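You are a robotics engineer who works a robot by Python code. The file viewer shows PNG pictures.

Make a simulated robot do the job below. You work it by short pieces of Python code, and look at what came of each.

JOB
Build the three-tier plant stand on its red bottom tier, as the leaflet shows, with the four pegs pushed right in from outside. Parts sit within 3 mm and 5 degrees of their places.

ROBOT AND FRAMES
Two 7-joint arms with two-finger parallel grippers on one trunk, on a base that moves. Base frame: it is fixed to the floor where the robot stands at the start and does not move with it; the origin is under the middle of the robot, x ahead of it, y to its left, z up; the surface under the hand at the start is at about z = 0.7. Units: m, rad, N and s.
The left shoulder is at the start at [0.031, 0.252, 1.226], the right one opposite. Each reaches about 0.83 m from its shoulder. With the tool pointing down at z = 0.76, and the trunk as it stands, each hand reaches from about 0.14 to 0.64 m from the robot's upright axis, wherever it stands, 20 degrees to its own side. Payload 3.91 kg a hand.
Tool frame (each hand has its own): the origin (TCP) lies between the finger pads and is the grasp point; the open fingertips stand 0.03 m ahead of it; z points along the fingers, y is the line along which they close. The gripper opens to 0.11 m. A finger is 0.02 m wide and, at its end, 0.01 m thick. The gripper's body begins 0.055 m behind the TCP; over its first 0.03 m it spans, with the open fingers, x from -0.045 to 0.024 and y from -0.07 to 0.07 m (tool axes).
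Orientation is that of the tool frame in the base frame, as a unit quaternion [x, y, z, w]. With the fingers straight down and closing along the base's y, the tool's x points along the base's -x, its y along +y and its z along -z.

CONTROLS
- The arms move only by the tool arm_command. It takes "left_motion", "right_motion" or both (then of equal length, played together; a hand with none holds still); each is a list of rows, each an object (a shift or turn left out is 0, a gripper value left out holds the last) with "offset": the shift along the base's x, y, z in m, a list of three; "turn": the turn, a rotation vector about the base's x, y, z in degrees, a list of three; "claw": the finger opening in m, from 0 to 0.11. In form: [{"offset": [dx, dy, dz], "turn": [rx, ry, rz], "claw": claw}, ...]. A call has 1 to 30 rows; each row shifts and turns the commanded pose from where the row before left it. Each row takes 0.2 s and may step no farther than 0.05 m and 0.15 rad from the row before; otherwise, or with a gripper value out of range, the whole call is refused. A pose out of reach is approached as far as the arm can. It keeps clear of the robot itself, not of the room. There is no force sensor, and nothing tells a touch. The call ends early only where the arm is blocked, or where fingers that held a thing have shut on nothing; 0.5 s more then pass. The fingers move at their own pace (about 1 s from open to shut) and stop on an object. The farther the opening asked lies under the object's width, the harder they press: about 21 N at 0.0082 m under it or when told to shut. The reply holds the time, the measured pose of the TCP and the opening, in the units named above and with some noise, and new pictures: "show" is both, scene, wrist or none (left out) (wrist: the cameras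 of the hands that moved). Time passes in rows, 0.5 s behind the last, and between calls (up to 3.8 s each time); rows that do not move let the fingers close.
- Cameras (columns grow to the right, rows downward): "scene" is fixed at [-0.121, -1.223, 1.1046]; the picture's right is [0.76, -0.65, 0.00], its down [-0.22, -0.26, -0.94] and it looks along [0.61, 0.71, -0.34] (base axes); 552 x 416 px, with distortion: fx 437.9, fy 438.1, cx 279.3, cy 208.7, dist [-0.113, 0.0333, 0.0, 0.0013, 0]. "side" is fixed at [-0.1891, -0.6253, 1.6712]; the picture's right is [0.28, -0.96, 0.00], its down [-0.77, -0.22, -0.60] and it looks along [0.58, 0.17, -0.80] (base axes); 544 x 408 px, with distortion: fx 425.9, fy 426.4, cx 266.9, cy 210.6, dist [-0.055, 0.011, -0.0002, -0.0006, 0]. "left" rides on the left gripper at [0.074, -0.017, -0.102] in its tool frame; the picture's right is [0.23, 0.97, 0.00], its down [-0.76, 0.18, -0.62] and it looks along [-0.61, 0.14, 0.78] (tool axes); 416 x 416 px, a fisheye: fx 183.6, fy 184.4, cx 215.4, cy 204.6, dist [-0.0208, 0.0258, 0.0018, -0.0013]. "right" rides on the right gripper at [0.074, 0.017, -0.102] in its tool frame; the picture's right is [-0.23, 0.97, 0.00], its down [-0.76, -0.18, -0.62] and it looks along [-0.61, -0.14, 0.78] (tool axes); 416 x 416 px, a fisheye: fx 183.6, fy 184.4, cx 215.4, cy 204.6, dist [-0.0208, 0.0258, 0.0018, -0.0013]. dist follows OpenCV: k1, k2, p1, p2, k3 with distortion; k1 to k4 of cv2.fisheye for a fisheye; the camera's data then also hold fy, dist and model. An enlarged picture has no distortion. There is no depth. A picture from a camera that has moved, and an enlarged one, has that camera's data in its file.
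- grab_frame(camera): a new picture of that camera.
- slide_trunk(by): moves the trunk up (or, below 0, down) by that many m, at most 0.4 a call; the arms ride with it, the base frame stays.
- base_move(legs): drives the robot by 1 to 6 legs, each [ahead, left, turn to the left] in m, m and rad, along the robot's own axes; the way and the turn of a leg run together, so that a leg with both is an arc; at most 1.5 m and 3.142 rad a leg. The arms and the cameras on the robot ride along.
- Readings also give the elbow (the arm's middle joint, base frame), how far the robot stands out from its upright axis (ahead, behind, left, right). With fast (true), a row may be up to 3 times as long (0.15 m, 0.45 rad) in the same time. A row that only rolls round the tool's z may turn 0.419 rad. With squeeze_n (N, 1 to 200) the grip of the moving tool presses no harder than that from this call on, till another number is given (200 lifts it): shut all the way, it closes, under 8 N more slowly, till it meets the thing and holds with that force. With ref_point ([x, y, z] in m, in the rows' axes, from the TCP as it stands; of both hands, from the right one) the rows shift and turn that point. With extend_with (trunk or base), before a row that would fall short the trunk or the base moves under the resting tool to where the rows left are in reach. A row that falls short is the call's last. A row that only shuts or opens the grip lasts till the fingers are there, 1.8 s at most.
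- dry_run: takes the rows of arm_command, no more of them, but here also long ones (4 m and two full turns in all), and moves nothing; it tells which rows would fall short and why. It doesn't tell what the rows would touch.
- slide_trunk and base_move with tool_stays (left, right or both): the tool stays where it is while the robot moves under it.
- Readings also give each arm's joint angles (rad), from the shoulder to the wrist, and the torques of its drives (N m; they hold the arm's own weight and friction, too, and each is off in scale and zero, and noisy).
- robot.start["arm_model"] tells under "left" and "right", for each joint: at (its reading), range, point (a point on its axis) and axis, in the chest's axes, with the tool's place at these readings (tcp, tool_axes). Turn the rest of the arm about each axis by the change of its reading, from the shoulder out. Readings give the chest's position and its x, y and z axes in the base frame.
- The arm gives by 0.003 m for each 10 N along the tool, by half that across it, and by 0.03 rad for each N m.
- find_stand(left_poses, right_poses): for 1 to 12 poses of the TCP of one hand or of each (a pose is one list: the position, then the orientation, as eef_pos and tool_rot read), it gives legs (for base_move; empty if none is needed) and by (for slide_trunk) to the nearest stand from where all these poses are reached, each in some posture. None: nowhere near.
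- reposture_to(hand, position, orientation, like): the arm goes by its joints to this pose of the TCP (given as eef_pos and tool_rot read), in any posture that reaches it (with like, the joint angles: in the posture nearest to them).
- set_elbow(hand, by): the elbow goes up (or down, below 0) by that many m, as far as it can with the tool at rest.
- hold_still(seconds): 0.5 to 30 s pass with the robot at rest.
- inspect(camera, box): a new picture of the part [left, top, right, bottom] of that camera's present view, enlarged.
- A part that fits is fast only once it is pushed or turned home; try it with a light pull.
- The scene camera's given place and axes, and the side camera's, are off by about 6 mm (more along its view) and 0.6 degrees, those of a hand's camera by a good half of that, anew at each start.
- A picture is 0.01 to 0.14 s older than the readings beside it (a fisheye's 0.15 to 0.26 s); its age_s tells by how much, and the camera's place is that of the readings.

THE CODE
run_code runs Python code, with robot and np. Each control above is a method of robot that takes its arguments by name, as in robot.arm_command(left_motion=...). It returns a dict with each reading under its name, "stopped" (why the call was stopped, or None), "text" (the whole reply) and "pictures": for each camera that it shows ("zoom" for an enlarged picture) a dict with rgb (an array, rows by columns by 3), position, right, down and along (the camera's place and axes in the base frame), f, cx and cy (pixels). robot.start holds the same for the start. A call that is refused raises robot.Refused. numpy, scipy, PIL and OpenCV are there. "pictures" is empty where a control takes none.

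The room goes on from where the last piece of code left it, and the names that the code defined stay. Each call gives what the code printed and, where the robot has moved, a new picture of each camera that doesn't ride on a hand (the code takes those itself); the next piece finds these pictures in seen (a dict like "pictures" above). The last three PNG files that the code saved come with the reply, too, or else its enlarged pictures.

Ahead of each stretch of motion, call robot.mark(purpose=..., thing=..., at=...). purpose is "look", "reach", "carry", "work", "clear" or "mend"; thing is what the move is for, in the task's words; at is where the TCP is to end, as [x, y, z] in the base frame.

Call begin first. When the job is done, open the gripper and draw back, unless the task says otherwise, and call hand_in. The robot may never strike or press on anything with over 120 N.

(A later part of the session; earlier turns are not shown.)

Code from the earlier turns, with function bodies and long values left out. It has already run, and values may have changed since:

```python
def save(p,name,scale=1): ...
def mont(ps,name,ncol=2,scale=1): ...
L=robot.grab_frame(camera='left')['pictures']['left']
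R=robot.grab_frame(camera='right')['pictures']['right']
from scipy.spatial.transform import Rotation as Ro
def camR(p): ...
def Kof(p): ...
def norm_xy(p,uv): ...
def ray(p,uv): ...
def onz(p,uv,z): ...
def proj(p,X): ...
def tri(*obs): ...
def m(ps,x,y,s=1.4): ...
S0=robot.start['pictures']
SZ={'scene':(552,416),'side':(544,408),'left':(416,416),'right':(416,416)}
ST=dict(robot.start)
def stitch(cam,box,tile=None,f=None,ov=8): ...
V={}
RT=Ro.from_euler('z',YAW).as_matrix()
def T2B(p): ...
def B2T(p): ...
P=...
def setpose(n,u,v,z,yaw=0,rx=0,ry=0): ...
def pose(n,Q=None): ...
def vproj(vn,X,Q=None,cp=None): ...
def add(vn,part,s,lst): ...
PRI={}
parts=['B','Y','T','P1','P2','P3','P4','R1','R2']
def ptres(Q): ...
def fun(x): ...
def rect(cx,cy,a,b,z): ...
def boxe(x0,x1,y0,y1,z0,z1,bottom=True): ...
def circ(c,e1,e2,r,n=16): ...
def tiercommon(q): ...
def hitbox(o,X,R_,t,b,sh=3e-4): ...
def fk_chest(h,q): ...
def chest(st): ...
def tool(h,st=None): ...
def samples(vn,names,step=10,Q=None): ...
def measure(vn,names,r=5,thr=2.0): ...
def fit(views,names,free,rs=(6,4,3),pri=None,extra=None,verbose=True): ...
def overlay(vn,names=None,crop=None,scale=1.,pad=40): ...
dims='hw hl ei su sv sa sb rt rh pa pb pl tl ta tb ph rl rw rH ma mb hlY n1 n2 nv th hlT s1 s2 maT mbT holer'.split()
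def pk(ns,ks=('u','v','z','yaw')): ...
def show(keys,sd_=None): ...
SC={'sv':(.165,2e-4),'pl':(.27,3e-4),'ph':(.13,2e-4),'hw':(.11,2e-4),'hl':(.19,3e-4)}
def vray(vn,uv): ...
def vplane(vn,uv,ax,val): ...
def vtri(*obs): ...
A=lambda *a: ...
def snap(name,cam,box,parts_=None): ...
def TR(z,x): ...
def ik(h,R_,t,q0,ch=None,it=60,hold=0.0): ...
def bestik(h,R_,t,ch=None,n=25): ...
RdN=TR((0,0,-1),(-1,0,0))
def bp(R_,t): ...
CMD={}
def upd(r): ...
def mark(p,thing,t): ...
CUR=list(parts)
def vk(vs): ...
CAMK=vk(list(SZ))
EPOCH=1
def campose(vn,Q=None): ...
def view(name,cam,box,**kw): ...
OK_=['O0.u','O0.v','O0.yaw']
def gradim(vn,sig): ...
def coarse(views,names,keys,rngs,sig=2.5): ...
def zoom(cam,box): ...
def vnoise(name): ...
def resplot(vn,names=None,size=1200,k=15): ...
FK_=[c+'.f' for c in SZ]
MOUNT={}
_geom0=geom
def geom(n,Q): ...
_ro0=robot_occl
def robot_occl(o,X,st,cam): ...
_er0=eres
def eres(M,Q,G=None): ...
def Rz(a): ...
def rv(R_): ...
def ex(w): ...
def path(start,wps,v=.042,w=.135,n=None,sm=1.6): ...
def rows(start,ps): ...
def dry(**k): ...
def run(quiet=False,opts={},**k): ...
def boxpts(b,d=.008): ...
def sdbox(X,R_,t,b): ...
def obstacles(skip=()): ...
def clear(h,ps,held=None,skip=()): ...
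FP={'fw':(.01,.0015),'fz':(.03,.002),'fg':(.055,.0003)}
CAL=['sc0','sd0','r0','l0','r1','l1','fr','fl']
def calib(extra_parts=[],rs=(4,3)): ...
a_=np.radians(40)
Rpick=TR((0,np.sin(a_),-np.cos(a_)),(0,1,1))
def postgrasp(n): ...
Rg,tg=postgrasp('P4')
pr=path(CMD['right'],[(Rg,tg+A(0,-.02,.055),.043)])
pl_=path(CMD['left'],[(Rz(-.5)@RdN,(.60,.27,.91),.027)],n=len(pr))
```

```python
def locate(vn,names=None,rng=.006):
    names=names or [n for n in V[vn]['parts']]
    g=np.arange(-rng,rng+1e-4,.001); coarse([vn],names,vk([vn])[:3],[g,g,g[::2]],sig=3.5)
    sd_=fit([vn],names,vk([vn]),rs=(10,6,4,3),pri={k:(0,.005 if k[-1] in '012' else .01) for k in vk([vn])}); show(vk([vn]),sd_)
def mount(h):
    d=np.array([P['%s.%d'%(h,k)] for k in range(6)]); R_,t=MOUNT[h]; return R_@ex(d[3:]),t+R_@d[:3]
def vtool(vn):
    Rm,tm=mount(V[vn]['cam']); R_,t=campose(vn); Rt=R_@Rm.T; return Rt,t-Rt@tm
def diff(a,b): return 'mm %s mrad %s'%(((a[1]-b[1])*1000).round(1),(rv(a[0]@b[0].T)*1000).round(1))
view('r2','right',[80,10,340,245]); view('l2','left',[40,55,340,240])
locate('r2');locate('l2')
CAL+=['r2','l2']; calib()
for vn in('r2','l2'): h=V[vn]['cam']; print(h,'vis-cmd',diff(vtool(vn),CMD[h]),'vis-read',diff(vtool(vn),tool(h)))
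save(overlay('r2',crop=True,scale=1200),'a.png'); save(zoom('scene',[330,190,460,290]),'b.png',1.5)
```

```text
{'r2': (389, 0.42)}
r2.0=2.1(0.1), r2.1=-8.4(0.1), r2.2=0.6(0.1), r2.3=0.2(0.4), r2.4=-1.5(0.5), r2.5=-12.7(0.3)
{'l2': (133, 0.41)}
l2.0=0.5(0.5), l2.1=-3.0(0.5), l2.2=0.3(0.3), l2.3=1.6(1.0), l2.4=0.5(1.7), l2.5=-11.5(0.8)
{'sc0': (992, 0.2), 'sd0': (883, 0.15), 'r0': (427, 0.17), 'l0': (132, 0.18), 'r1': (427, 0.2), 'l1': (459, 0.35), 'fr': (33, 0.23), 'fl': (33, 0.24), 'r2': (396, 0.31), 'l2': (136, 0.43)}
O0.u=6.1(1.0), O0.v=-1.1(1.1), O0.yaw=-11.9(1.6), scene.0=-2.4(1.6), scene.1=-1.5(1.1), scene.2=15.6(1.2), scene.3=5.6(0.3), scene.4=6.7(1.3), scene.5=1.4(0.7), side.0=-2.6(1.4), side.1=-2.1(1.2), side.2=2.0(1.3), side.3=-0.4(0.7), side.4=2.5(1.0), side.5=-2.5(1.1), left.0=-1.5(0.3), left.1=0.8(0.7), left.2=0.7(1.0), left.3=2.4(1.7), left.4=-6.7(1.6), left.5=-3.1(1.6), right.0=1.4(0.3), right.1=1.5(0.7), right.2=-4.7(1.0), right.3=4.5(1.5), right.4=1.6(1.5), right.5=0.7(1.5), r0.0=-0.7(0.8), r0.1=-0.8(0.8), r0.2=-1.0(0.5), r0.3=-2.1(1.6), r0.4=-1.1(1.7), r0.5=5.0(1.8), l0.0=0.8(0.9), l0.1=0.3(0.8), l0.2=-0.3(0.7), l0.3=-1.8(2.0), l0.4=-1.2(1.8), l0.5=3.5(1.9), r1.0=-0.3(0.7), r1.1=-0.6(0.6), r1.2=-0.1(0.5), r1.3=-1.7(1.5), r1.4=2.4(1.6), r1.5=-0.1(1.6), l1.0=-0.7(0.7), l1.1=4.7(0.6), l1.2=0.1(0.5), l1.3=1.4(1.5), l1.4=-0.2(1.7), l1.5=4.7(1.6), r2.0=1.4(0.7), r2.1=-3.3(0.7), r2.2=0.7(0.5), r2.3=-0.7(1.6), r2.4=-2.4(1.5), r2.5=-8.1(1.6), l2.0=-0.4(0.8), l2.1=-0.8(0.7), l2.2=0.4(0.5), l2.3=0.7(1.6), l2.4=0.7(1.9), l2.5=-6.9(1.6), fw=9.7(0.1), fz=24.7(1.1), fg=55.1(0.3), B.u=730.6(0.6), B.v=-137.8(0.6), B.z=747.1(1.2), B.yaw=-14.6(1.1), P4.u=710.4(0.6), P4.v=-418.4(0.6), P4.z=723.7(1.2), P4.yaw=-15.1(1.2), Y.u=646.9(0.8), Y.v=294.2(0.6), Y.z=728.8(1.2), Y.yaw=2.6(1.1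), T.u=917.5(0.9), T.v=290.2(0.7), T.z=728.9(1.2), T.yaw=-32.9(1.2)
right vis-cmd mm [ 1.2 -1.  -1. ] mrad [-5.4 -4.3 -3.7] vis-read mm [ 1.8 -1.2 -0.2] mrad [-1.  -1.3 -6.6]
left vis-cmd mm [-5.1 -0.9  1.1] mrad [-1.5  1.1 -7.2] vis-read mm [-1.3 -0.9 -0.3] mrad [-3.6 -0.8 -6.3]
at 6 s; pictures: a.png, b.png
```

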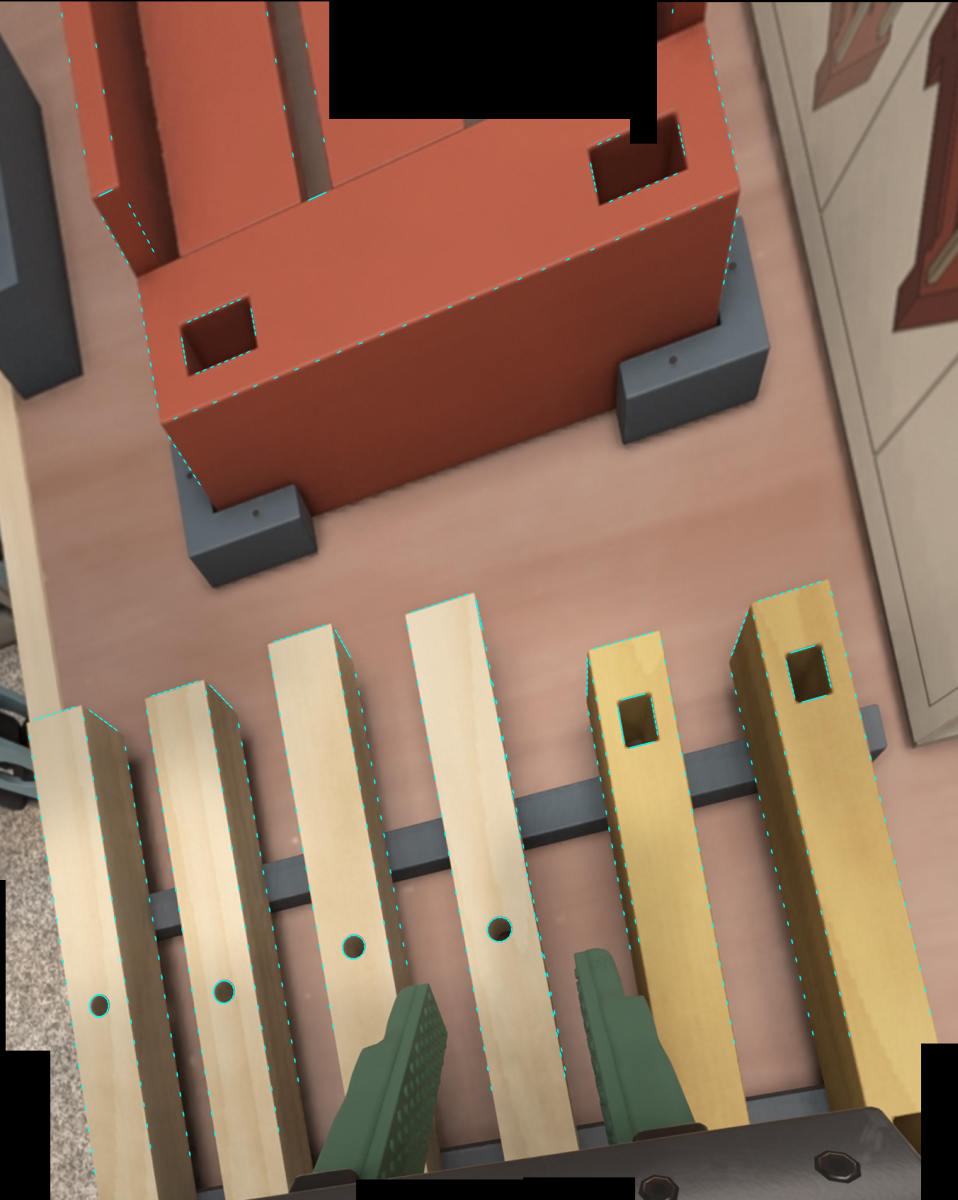

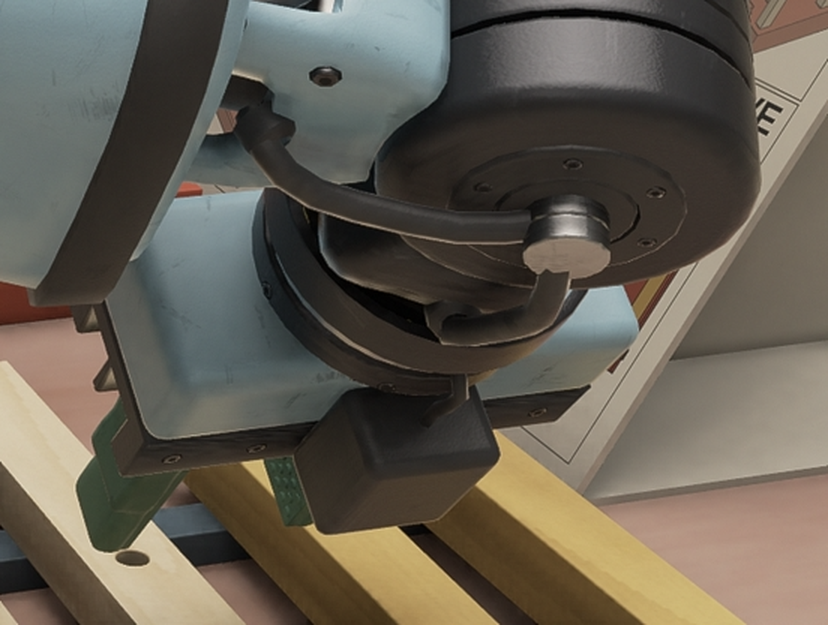

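```python
def newepoch(s=(.004,.004,.012)):
    global EPOCH
    for k,x in zip(('u','v','yaw'),s): P['O%d.%s'%(EPOCH,k)]=0.; PRI['O%d.%s'%(EPOCH,k)]=(0,x); OK_.append('O%d.%s'%(EPOCH,k))
    EPOCH+=1
newepoch(); V['r2']['ep']=V['l2']['ep']=2
FP['fz']=(.029,.001)
calib()
for vn in('r2','l2'): h=V[vn]['cam']; print(h,'vis-cmd',diff(vtool(vn),CMD[h]),'vis-read',diff(vtool(vn),tool(h)))
print(ST['robot x, y, heading'],ST['chest axes'])
```

```text
{'sc0': (996, 0.19), 'sd0': (883, 0.15), 'r0': (433, 0.17), 'l0': (134, 0.16), 'r1': (424, 0.21), 'l1': (459, 0.36), 'fr': (35, 0.19), 'fl': (35, 0.29), 'r2': (406, 0.32), 'l2': (144, 0.45)}
O0.u=6.9(1.1), O0.v=-2.4(1.3), O0.yaw=-14.1(1.9), O1.u=-1.4(1.1), O1.v=3.7(1.2), O1.yaw=4.6(1.9), scene.0=-2.4(1.6), scene.1=0.6(1.0), scene.2=16.7(1.2), scene.3=5.5(0.3), scene.4=6.4(1.3), scene.5=1.4(0.7), side.0=-2.6(1.4), side.1=-0.8(1.2), side.2=4.2(1.2), side.3=-0.6(0.7), side.4=2.4(1.0), side.5=-2.7(1.1), left.0=-1.6(0.3), left.1=-0.9(0.6), left.2=2.4(0.9), left.3=2.8(1.7), left.4=-6.3(1.6), left.5=-3.6(1.5), right.0=1.3(0.3), right.1=-0.4(0.6), right.2=-2.8(0.9), right.3=4.1(1.5), right.4=1.8(1.5), right.5=-0.0(1.5), r0.0=-0.5(0.8), r0.1=-0.6(0.8), r0.2=-0.7(0.5), r0.3=-1.9(1.5), r0.4=-0.9(1.7), r0.5=4.6(1.8), l0.0=0.7(0.9), l0.1=0.2(0.8), l0.2=-0.4(0.7), l0.3=-1.8(1.9), l0.4=-1.4(1.8), l0.5=3.1(1.9), r1.0=-0.5(0.9), r1.1=-2.3(0.8), r1.2=0.3(0.5), r1.3=-1.6(1.5), r1.4=2.7(1.6), r1.5=-2.7(1.8), l1.0=0.4(0.9), l1.1=2.6(0.8), l1.2=-0.0(0.5), l1.3=1.2(1.5), l1.4=-0.6(1.7), l1.5=2.2(1.9), r2.0=1.8(0.9), r2.1=-1.7(0.8), r2.2=0.3(0.5), r2.3=-0.4(1.6), r2.4=-2.3(1.6), r2.5=-6.2(1.8), l2.0=-1.7(0.9), l2.1=1.3(0.8), l2.2=0.6(0.5), l2.3=1.7(1.6), l2.4=1.8(1.9), l2.5=-4.4(1.8), fw=9.8(0.1), fz=27.7(0.8), fg=55.3(0.3), B.u=729.7(0.8), B.v=-134.3(0.8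), B.z=744.9(1.0), B.yaw=-11.9(1.5), P4.u=710.3(0.8), P4.v=-414.9(0.8), P4.z=721.4(1.0), P4.yaw=-12.4(1.5), Y.u=644.9(1.0), Y.v=297.2(0.8), Y.z=726.6(1.0), Y.yaw=5.3(1.5), T.u=915.3(1.1), T.v=293.9(0.9), T.z=726.6(1.1), T.yaw=-30.1(1.5)
right vis-cmd mm [ 1.5  0.7 -1.5] mrad [-5.1 -4.2 -1.8] vis-read mm [ 2.1  0.5 -0.6] mrad [-0.7 -1.2 -4.7]
left vis-cmd mm [-6.4  1.5  1.2] mrad [-0.5  2.2 -4.8] vis-read mm [-2.6  1.5 -0.2] mrad [-2.5  0.2 -3.9]
[0.1985, -0.2297, -0.43] [[0.8752, -0.4065, -0.2623], [0.4213, 0.9069, 0.0], [0.2379, -0.1105, 0.965]]
at 6 s; pictures: none, as the robot has not moved
```

```python
BIAS={}
def setbias(vn):
    h=V[vn]['cam']; R_,t=vtool(vn); BIAS[h]=(R_@CMD[h][0].T,t-CMD[h][1]); print(h,'vis-cmd',diff((R_,t),CMD[h]),'vis-read',diff((R_,t),tool(h)))
def aim(h,R_,t): return BIAS[h][0].T@R_,np.array(t)-BIAS[h][1]
setbias('r2');setbias('l2'); BIAS_pick=BIAS['right']
Rg,tg=postgrasp('P4'); Rc_,tc_=aim('right',Rg,tg)
pr=path(CMD['right'],[(Rc_,tc_,None,.6)]); pr.append((Rc_,tc_,0.))
mark('reach','first post',tc_)
run(right=pr)
view('r3','right',[120,10,300,245]); locate('r3',['P3','P2','R1','R2','B']); setbias('r3')
old=pose('P4'); sd_=fit(['r3'],['P4'],pk(['P4'],('u','v','yaw')),rs=(10,6,4)); print(diff(pose('P4'),old))
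save(overlay('r3',crop=True,scale=1000),'a.png')
```

```text
right vis-cmd mm [ 1.5  0.7 -1.5] mrad [-5.1 -4.2 -1.8] vis-read mm [ 2.1  0.5 -0.6] mrad [-0.7 -1.2 -4.7]
left vis-cmd mm [-6.4  1.5  1.2] mrad [-0.5  2.2 -4.8] vis-read mm [-2.6  1.5 -0.2] mrad [-2.5  0.2 -3.9]
right t=7.8 pos [ 0.7065 -0.5677  0.7342] err mm [-0.4  0.8 -1.7] mrad [ 1.1  1.  -2.2] gap 0.0279 
   q [0.672, 0.661, -0.182, 0.796, 1.372, -1.545, 1.124] tq [12.36, 11.06, 2.9, 4.74, 0.44, -0.35, 0.18] chest [ 0.2892 -0.1234  1.2311]
{'r3': (254, 0.38)}
r3.0=0.5(0.1), r3.1=-2.1(0.1), r3.2=0.1(0.1), r3.3=1.6(0.4), r3.4=-1.9(0.5), r3.5=-6.7(0.4)
right vis-cmd mm [ 1.8  0.2 -2.4] mrad [ 2.  -1.8 -6.4] vis-read mm [ 2.2 -0.7 -0.8] mrad [ 0.8 -2.8 -4.2]
{'r3': (62, 0.43)}
mm [0.7 0.1 0. ] mrad [ 0.   0.  -2.5]
at 8 s; pictures: scene, side, a.png
```

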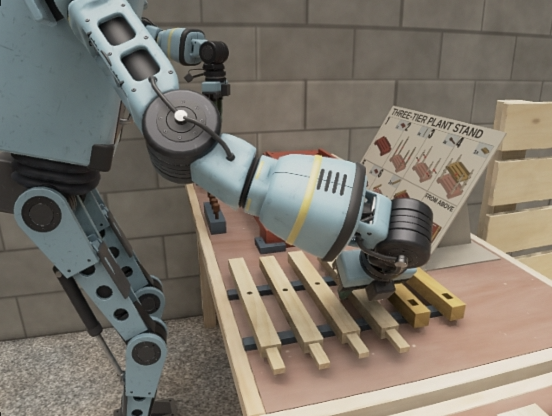

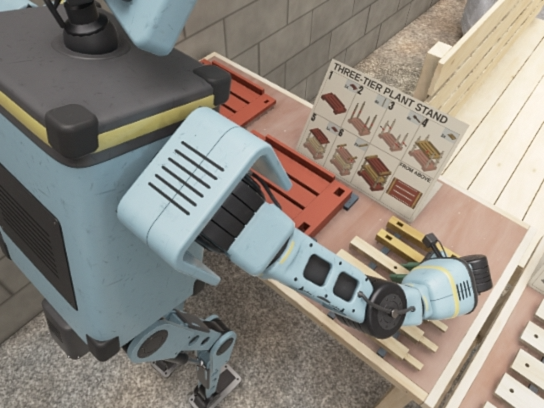

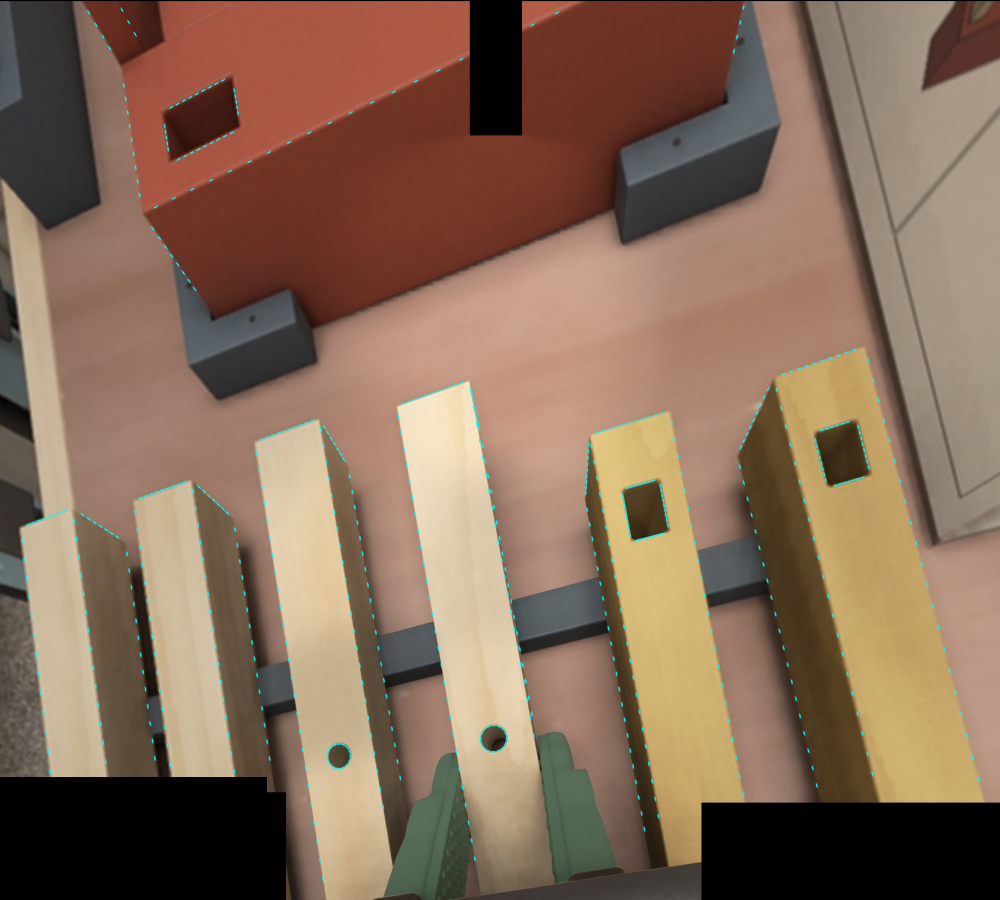

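```python
def inv(a): return a[0].T,-a[0].T@a[1]
def mul(a,b): return a[0]@b[0],a[0]@b[1]+a[1]
def putpose(n,a):
    y,p,r=Ro.from_matrix(a[0]).as_euler('ZYX'); setpose(n,*map(float,a[1]),float(y),float(r),float(p))
def socket(a,c,dz=0):
    R_,t=pose('B'); return R_@Rz(np.pi),t+R_@A(a*P['su'],c*P['sv'],-.045+dz)
HELD={}
HELD['right']=('P4',*mul(inv(vtool('r3')),pose('P4'))); print(HELD)
def toolfor(h,target): return mul(target,inv(HELD[h][1:]))
NAX=A(0,1,-1)/2**.5
def carry_post(a,c,mid,endoff=(0,-.04,.025)):
    R0,t0,_=CMD['right']; R1,t1=toolfor('right',socket(a,c,.045+.012))
    return path(CMD['right'],[(None,t0+A(0,0,.06),None,.8),(ex(-NAX*np.pi/2)@R0,mid),(R1,t1+A(*endoff)),(R1,t1,None,.6)],w=.145)
pr=carry_post(1,1,(.72,-.31,.90)); print(clear('right',pr,HELD['right'],['P4'])); t_=dry(right=pr); print(t_)
if t_.startswith('every'):
    mark('carry','first post',toolfor('right',socket(1,1))[1]); run(right=pr)
    mont([robot.grab_frame(camera=c)['pictures'][c] for c in('left','right')],'a.png',scale=1.5)
```

```text
{'right': ('P4', array([[ 0.0032,  0.6481, -0.7615],
       [ 1.    , -0.0025,  0.0021],
       [-0.0006, -0.7615, -0.6481]]), array([ 0.1092, -0.0003,  0.1087]))}
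held-B 11@24, fing-table 17@0, body-R1 22@0, held-table 25@0 /27 rows
every row is in reach
right t=13.6 pos [0.8104 0.0204 0.9101] err mm [-1.4  2.7 -0.4] mrad [ 3.9  3.3 -1.1] gap 0.0278 
   q [1.107, -0.101, -0.801, 1.002, 1.192, -1.124, -0.946] tq [19.63, -5.49, 3.2, 6.87, 0.57, 0.53, 0.17] chest [ 0.2895 -0.1234  1.2308]
at 14 s; pictures: scene, side, a.png
```

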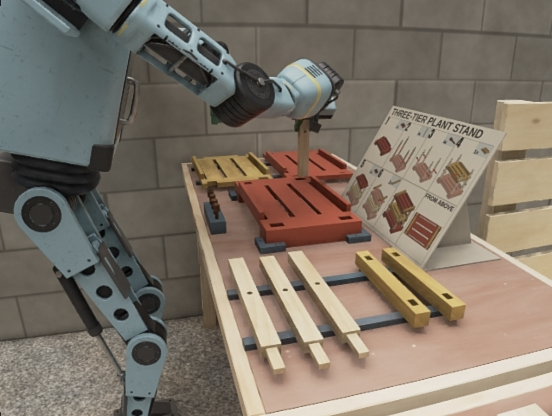

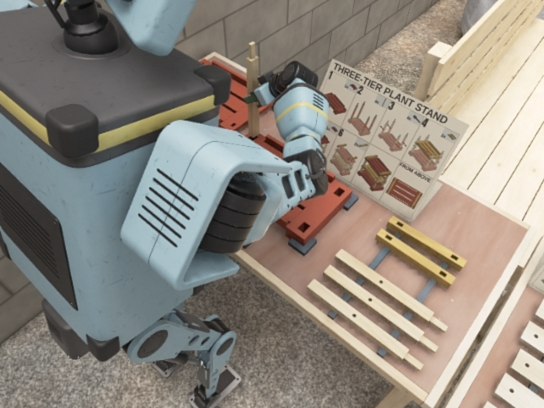

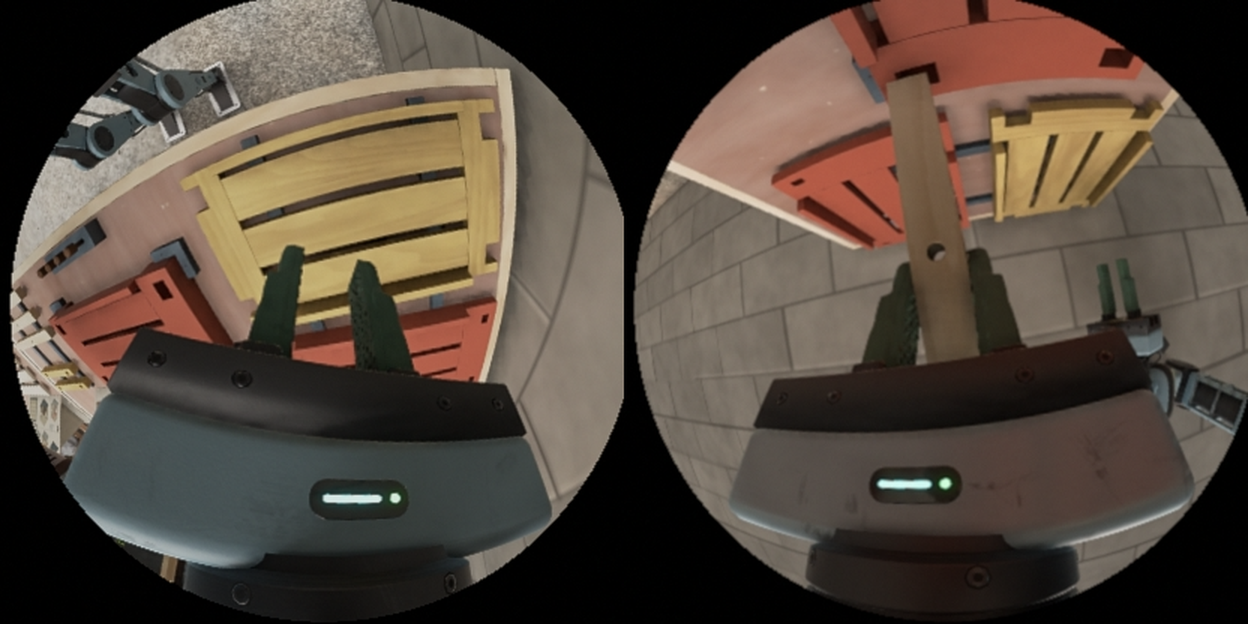

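```python
putpose('P4',old)
RAW={'scene':S0['scene'],'side':S0['side'],'left':L,'right':R}
def rawbox(cam,X,pad=10):
    p=dict(RAW[cam]); X=np.array(X,float).reshape(-1,3)
    if cam in('left','right'): R_,t=mul(tool(cam),mount(cam))
    else: R_,t=campose('sc0' if cam=='scene' else 'sd0')
    p.update(position=t,right=R_[:,0],down=R_[:,1],along=R_[:,2]); uv=proj(p,X); W,H=SZ[cam]
    return [max(0,uv[:,0].min()-pad),max(0,uv[:,1].min()-pad),min(W,uv[:,0].max()+pad),min(H,uv[:,1].max()+pad)]
def ppts(ns):
    return np.concatenate([geom(n,P)[0].reshape(-1,3)@pose(n)[0].T+pose(n)[1] for n in ns])
K6=('u','v','z','yaw','rx','ry')
NV=[3]
def look(cam,X,pad=10,**kw):
    NV[0]+=1; name={'scene':'sc','side':'sd','left':'l','right':'r'}[cam]+str(NV[0])
    view(name,cam,X if len(np.shape(X))==1 else rawbox(cam,X,pad),**kw); return name
CUR.remove('P4'); CUR.append('PFL'); HELD['right']=('PFL',*HELD['right'][1:])
putpose('PFL',mul(tool('right'),HELD['right'][1:]))
vr=look('right',[100,5,350,240]); locate(vr,['B','Y','T']); setbias(vr)
pred=mul(vtool(vr),HELD['right'][1:]); putpose('PFL',pred); print('pred',diff(pred,socket(1,1)))
vs=[look('scene',ppts(['PFL'])),look('side',ppts(['PFL']))]
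sd_=fit([vr],['PFL'],pk(['PFL'],K6),rs=(8,5,3)); print('hand',diff(pose('PFL'),socket(1,1)),np.array(list(sd_.values()))*1000)
sd_=fit(vs,['PFL'],pk(['PFL'],K6),rs=(5,3)); print('fixed',diff(pose('PFL'),socket(1,1)),np.array(list(sd_.values()))*1000)
sd_=fit(vs+[vr],['PFL'],pk(['PFL'],K6),rs=(5,3)); print('all',diff(pose('PFL'),socket(1,1)),np.array(list(sd_.values()))*1000)
save(overlay(vr,crop=True,scale=1300),'a.png'); mont([overlay(v,scale=900) for v in vs],'b.png')
```

```text
{'r4': (335, 0.33)}
r4.0=7.9(0.1), r4.1=-4.5(0.1), r4.2=0.4(0.2), r4.3=-1.3(0.5), r4.4=-5.9(0.4), r4.5=-6.8(0.3)
right vis-cmd mm [ 6.8 -2.9 -0.4] mrad [ 0.6 -0.6 -9.2] vis-read mm [ 8.2 -5.6  0. ] mrad [-3.4 -3.9 -8.1]
pred mm [ 7.  -2.8 56.6] mrad [ 0.6 -0.6 -9.2]
{'r4': (62, 0.49)}
hand mm [ 6.8 -3.4 57.7] mrad [ 17.2  -1.9 -28.1] [0.1052 0.2487 0.3117 7.4485 5.1935 1.3145]
{'sc5': (21, 0.34), 'sd6': (36, 0.45)}
fixed mm [ 6.8 -0.1 56.1] mrad [ 34.3  -2.8 -10.9] [ 0.4398  0.7272  0.5302 29.1627  2.9084  2.974 ]
{'sc5': (21, 0.35), 'sd6': (36, 0.61), 'r4': (52, 0.6)}
all mm [ 6.8 -0.6 56.6] mrad [ 32.   -1.5 -34.9] [0.1212 0.4851 0.2729 7.2507 2.4623 1.4416]
at 14 s; pictures: a.png, b.png
```

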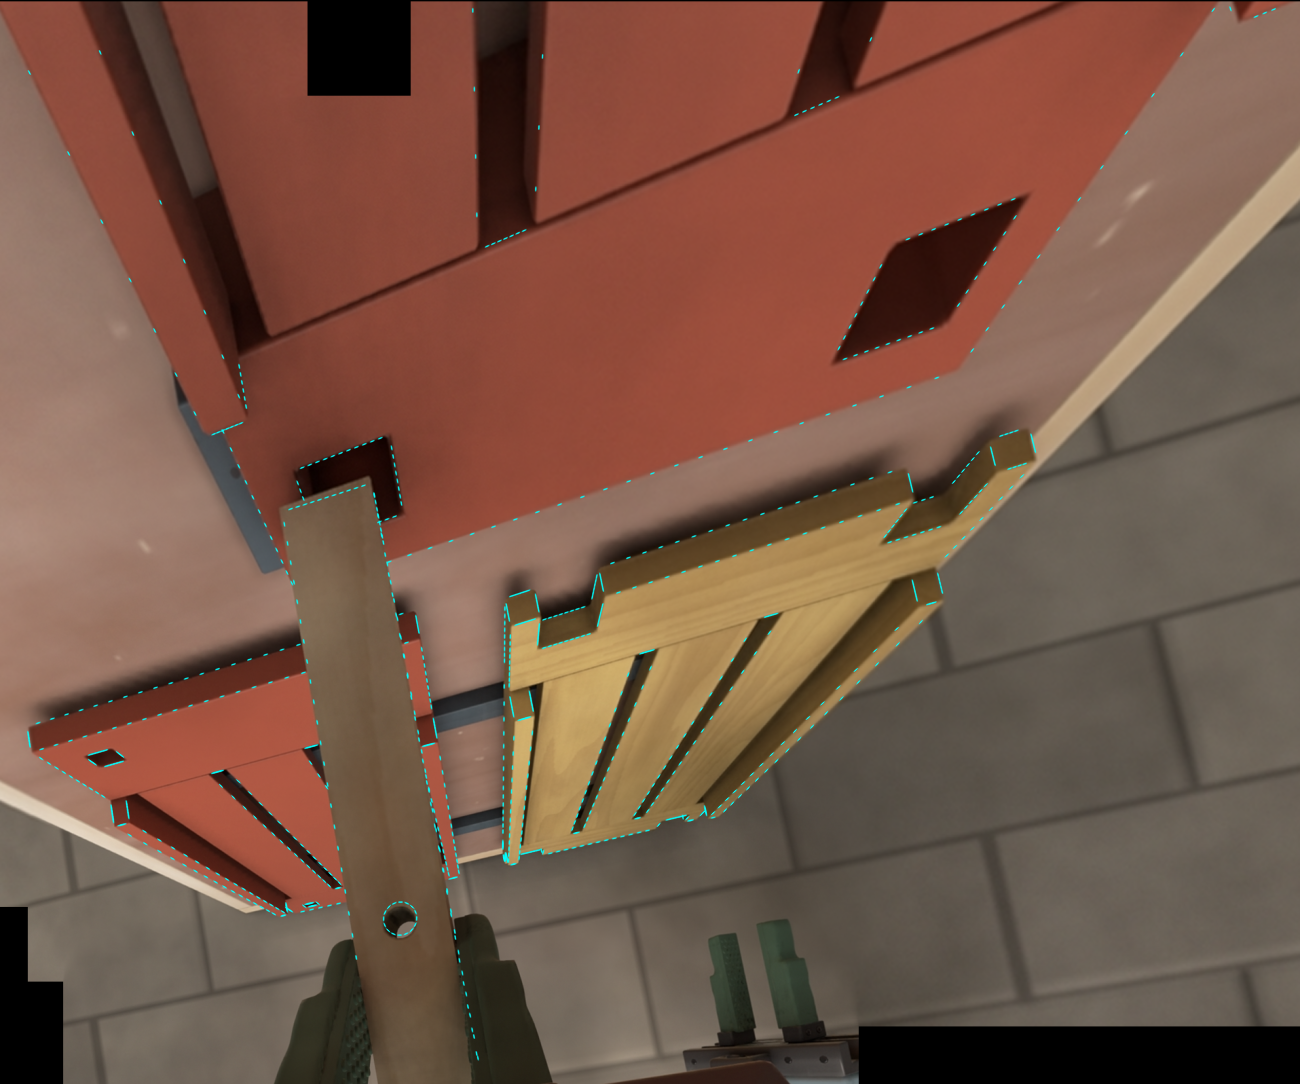

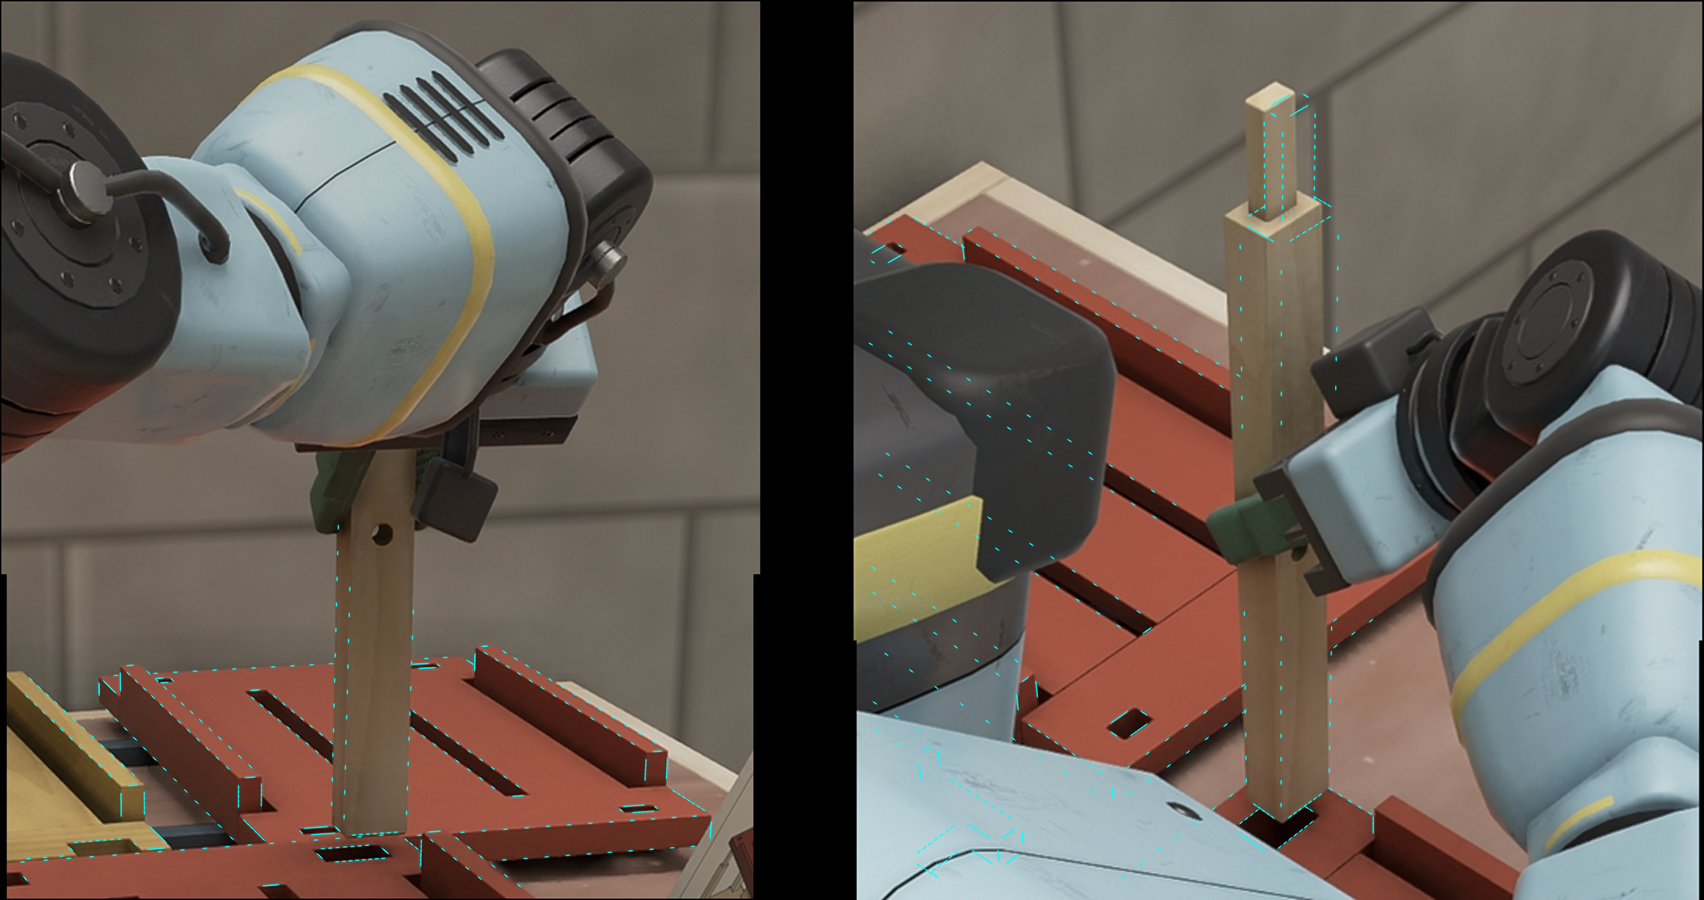

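```python
def fitheld(n,vr,vs,target,pred=None):
    h=V[vr]['cam']; pred=pred or mul(vtool(vr),HELD[h][1:]); putpose(n,pred); print('pred',diff(pred,target))
    pri={n+'.yaw':(P[n+'.yaw'],.004),n+'.ry':(P[n+'.ry'],.005)}
    sd_=fit([vr],[n],pk([n],K6),rs=(12,8,5,3),pri=pri); print('hand',diff(pose(n),target),(np.array(list(sd_.values()))*1000).round(1))
    if vs:
        sd_=fit(vs+[vr],[n],pk([n],K6),rs=(6,4,3),pri=pri); print('all',diff(pose(n),target),(np.array(list(sd_.values()))*1000).round(1))
    HELD[h]=(n,*mul(inv(vtool(vr)),pose(n)))
H0=HELD['right']
fitheld('PFL',vr,vs,socket(1,1))
mont([overlay(v,['PFL'],crop=True,scale=900) for v in vs+[vr]],'b.png',ncol=3)
```

```text
pred mm [ 7.  -2.8 56.6] mrad [ 0.6 -0.6 -9.2]
{'r4': (64, 0.39)}
hand mm [ 6.9 -2.9 57.1] mrad [  7.5  -0.8 -10.3] [0.1 0.2 0.3 3.6 5.5 1.4]
{'sc5': (21, 0.46), 'sd6': (53, 0.63), 'r4': (63, 0.49)}
all mm [ 7.  -2.2 56.2] mrad [-5.6  1.6 -8.1] [0.1 0.2 0.1 3.4 1.3 1.2]
at 14 s; pictures: b.png
```

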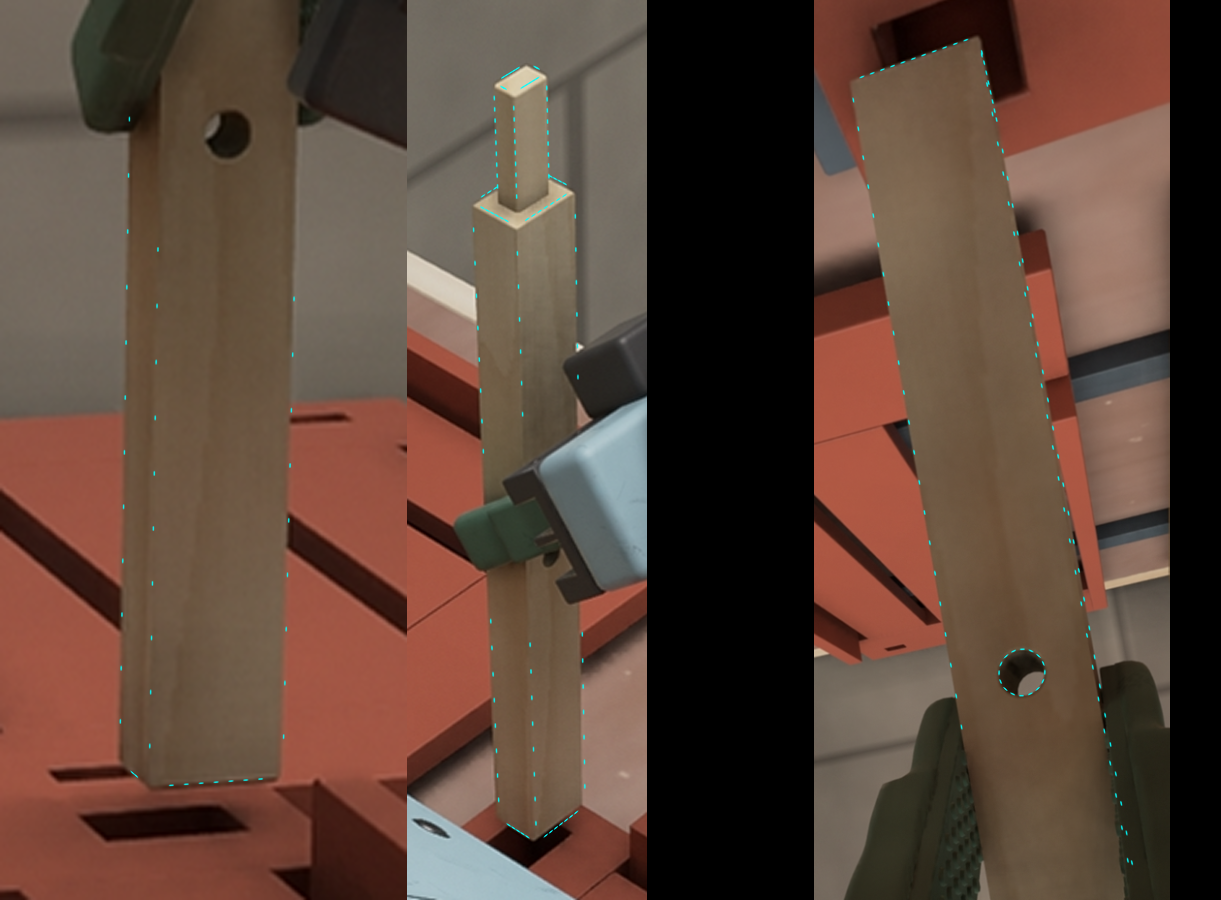

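```python
def servo(h,target): return aim(h,*toolfor(h,target))
pr=path(CMD['right'],[(*servo('right',socket(1,1,.048)),None,.3)],sm=1); print(len(pr))
run(right=pr)
def checkpost(n,a,c,fixed=('side',),refs=None):
    vr=look('right',[100,5,350,240]); putpose(n,mul((BIAS['right'][0]@CMD['right'][0],CMD['right'][1]+BIAS['right'][1]),HELD['right'][1:]))
    R_,t=tool('right')
    for k in range(3): P['%s.%d'%(vr,k)]=float((CMD['right'][1]+BIAS['right'][1]-t)[k])
    locate(vr,refs or ['B','Y','T']); setbias(vr)
    vs=[look(cm,ppts([n])) for cm in fixed]
    fitheld(n,vr,vs,socket(a,c))
    mont([overlay(v,[n,'B'] if v==vr else [n],crop=True,scale=900) for v in vs+[vr]],'b.png',ncol=len(vs)+1); return vr,vs
vr,vs=checkpost('PFL',1,1)
```

```text
2
right t=14.4 pos [0.8044 0.0224 0.9007] err mm [-0.2  3.4 -1.5] mrad [ 7.8  3.3 -1.4] gap 0.0278 
   q [1.086, -0.101, -0.803, 1.005, 1.194, -1.112, -0.965] tq [19.39, -5.16, 3.58, 6.98, 0.68, 0.42, 0.18] chest [ 0.2894 -0.1234  1.2308]
{'r7': (373, 0.34)}
r7.0=6.7(0.1), r7.1=-1.5(0.1), r7.2=-0.2(0.1), r7.3=-6.7(0.4), r7.4=-3.2(0.4), r7.5=-7.2(0.3)
right vis-cmd mm [ 7.9  0.4 -2.4] mrad [-2.2 -0.6 -8.8] vis-read mm [ 8.1 -3.  -0.8] mrad [-10.   -3.8  -7.4]
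pred mm [ 1.   2.9 46. ] mrad [-2.7  0.1  0.3]
{'r7': (64, 0.44)}
hand mm [ 0.9  2.5 46.5] mrad [ 4.  -0.2 -1. ] [0.1 0.2 0.3 3.5 5.  1.3]
{'sd8': (51, 0.29), 'r7': (64, 0.55)}
all mm [ 0.9  2.2 46.8] mrad [10.2 -0.9 -1.6] [0.1 0.2 0.2 3.5 1.1 1.1]
at 14 s; pictures: scene, side, b.png
```

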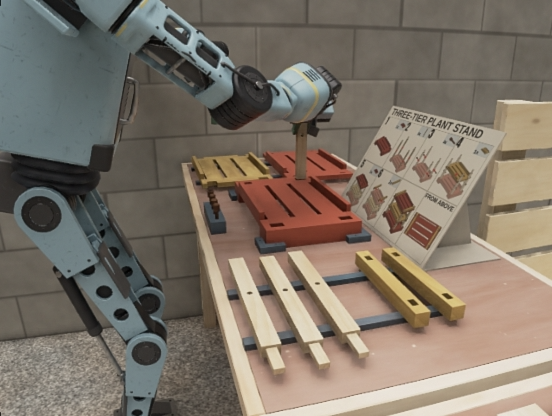

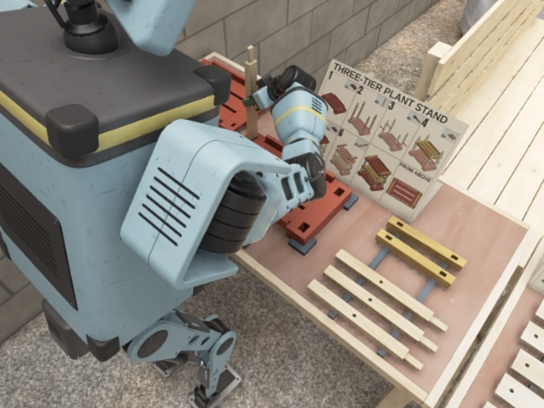

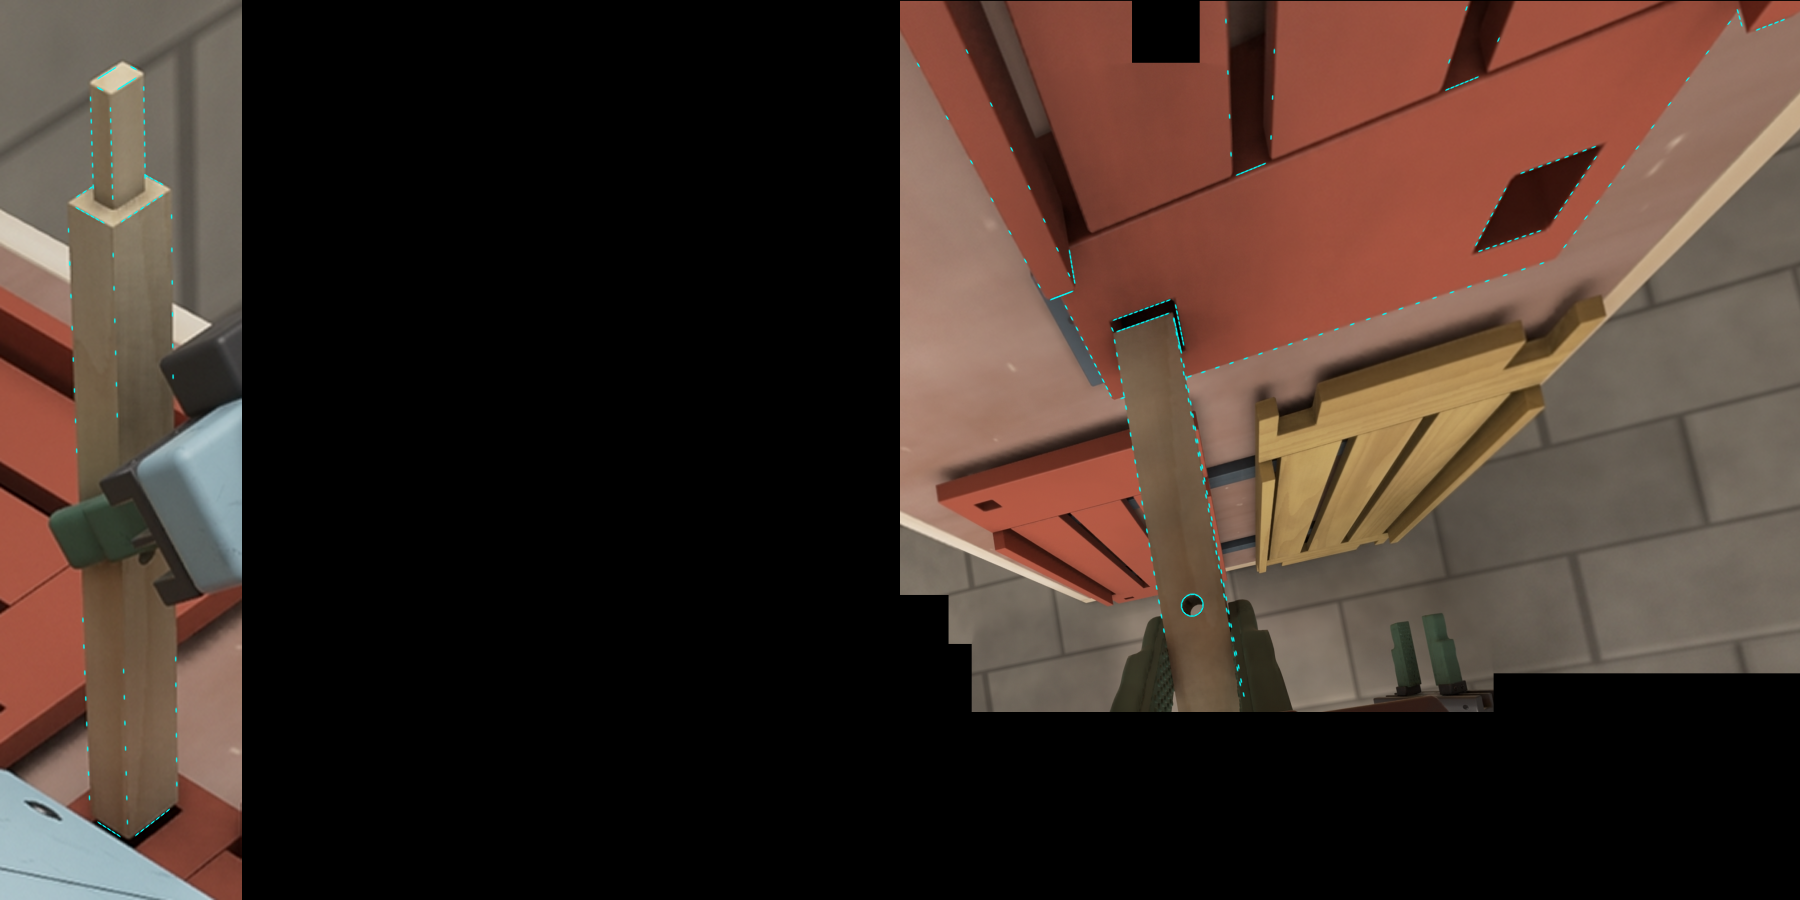

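```python
vl=look('left',[60,55,340,220]); locate(vl,['B','Y','T']); print(diff(vtool(vl),vtool('l2'))); print(diff(tool('left'),tool('left',V['l2']['st'])), diff(tool('left',V['r4']['st']),tool('left',V['l2']['st'])))
def fkt(h,st):
    R_,t,_,_=fk_chest(h,st[h+'_joint angles']); return mul(chest(st),(R_,t))
def camtool(vn): return mul((V[vn]['_R'],V[vn]['_t']),inv(MOUNT[V[vn]['cam']]))
for vn in('r2','r3','r4','r7','l2',vl):
    h=V[vn]['cam'];st=V[vn]['st']; print(vn,'vis-fk',diff(vtool(vn),fkt(h,st)),'read-fk',diff(tool(h,st),fkt(h,st)),'cam-fk',diff(camtool(vn),fkt(h,st)))
print(diff(vtool('r7'),vtool('r4')),diff(fkt('right',V['r7']['st']),fkt('right',V['r4']['st'])))
```

```text
{'l9': (123, 0.32)}
l9.0=-1.3(0.7), l9.1=0.6(0.8), l9.2=0.3(0.3), l9.3=0.9(2.0), l9.4=0.9(2.3), l9.5=-5.6(0.9)
mm [ 0.4 -0.9 -0.2] mrad [-0.7 -1.3 -1. ]
mm [0.  0.1 0.1] mrad [0. 0. 0.] mm [0.1 0.  0.1] mrad [0. 0. 0.]
r2 vis-fk mm [3.  0.5 0.4] mrad [ 2.  -3.  -5.6] read-fk mm [0.9 0.  1. ] mrad [ 2.7 -1.8 -0.9] cam-fk mm [0.9 2.1 0.1] mrad [ 2.4 -0.7  0.6]
r3 vis-fk mm [ 2.4 -1.  -0.3] mrad [ 2.7 -1.3 -6. ] read-fk mm [ 0.2 -0.3  0.4] mrad [ 1.9  1.5 -1.7] cam-fk mm [ 1.6  0.8 -0.5] mrad [1.1 0.6 0.7]
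r4 vis-fk mm [ 8.5 -5.1  0.1] mrad [-3.1 -4.  -9.2] read-fk mm [0.3 0.5 0.1] mrad [ 0.3 -0.  -1.1] cam-fk mm [-0.3 -0.4 -0.3] mrad [-1.8  1.9 -2.3]
r7 vis-fk mm [ 8.3 -2.1 -1.5] mrad [-8.5 -4.5 -8.5] read-fk mm [ 0.2  0.9 -0.7] mrad [ 1.5 -0.7 -1.1] cam-fk mm [ 0.6 -0.5 -0.5] mrad [-1.8 -1.2 -1.3]
l2 vis-fk mm [-2.5  0.4  0.3] mrad [-1.5  0.7 -4.7] read-fk mm [ 0.1 -1.2  0.5] mrad [ 1.   0.5 -0.9] cam-fk mm [-0.5 -0.8 -0.1] mrad [-3.2 -1.2 -0.3]
l9 vis-fk mm [-2.5 -1.1 -0.4] mrad [-3.5  1.4 -6. ] read-fk mm [-0.3 -1.6  0.1] mrad [-0.3  2.5 -1.1] cam-fk mm [-0.9 -1.4 -0.6] mrad [-4.5  0.5 -0.5]
mm [ -6.1   4.7 -10.3] mrad [ 2.8 -1.5  8.4] mm [-5.9  1.7 -8.6] mrad [ 8.3 -1.   7.7]
at 14 s; pictures: 301_zoom.png, 302_zoom.png, 303_zoom.png
```

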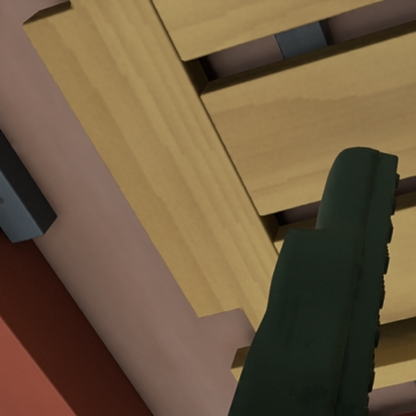

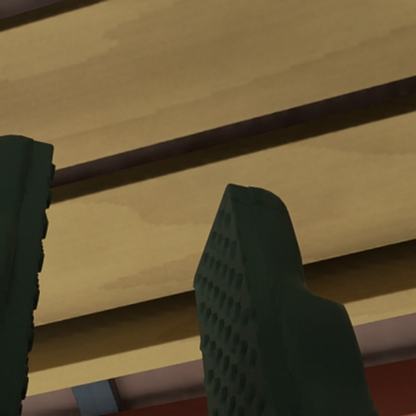

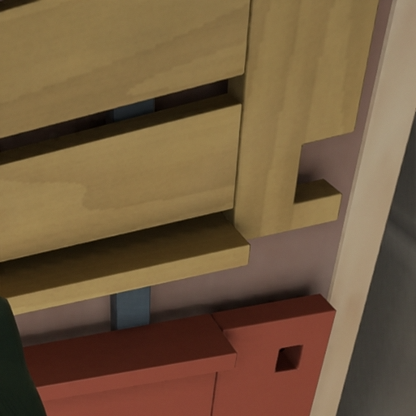

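```python
print([robot.grab_frame(camera=c)['pictures'][c]['age_s'] for c in('right','right','right','side','side','scene')])
HELD['right']=H0
def hold(s=.5):
    b={h:tool(h) for h in CMD}; upd(robot.hold_still(seconds=s)); print('t',ST['time_s'],[diff(tool(h),b[h]) for h in b])
hold()
vr,vs=checkpost('PFL',1,1)
```

```text
[0.19, 0.19, 0.19, 0.025, 0.025, 0.034]
t 14.9 ['mm [0. 0. 0.] mrad [-0.1 -2.  -0. ]', 'mm [ 0.   0.  -0.4] mrad [0. 0. 0.]']
{'r10': (373, 0.35)}
r10.0=7.0(0.1), r10.1=-2.0(0.1), r10.2=-0.7(0.1), r10.3=-1.2(0.4), r10.4=-5.3(0.4), r10.5=-7.8(0.3)
right vis-cmd mm [ 8.3 -0.1 -2.6] mrad [ 3.4 -3.  -9.4] vis-read mm [ 8.5 -3.5 -0.7] mrad [-4.4 -6.2 -8. ]
pred mm [ 1.9  2.7 46.3] mrad [ 8.9 -4.5 -1.3]
{'r10': (64, 0.46)}
hand mm [ 1.7  2.7 46.6] mrad [13.2 -3.7 -3. ] [0.1 0.2 0.3 3.6 5.5 1.4]
{'sd11': (52, 0.26), 'r10': (64, 0.42)}
all mm [ 1.8  2.8 46.4] mrad [11.7 -3.7 -2.4] [0.1 0.2 0.2 3.4 1.1 1.1]
at 15 s; pictures: scene, side, b.png
```

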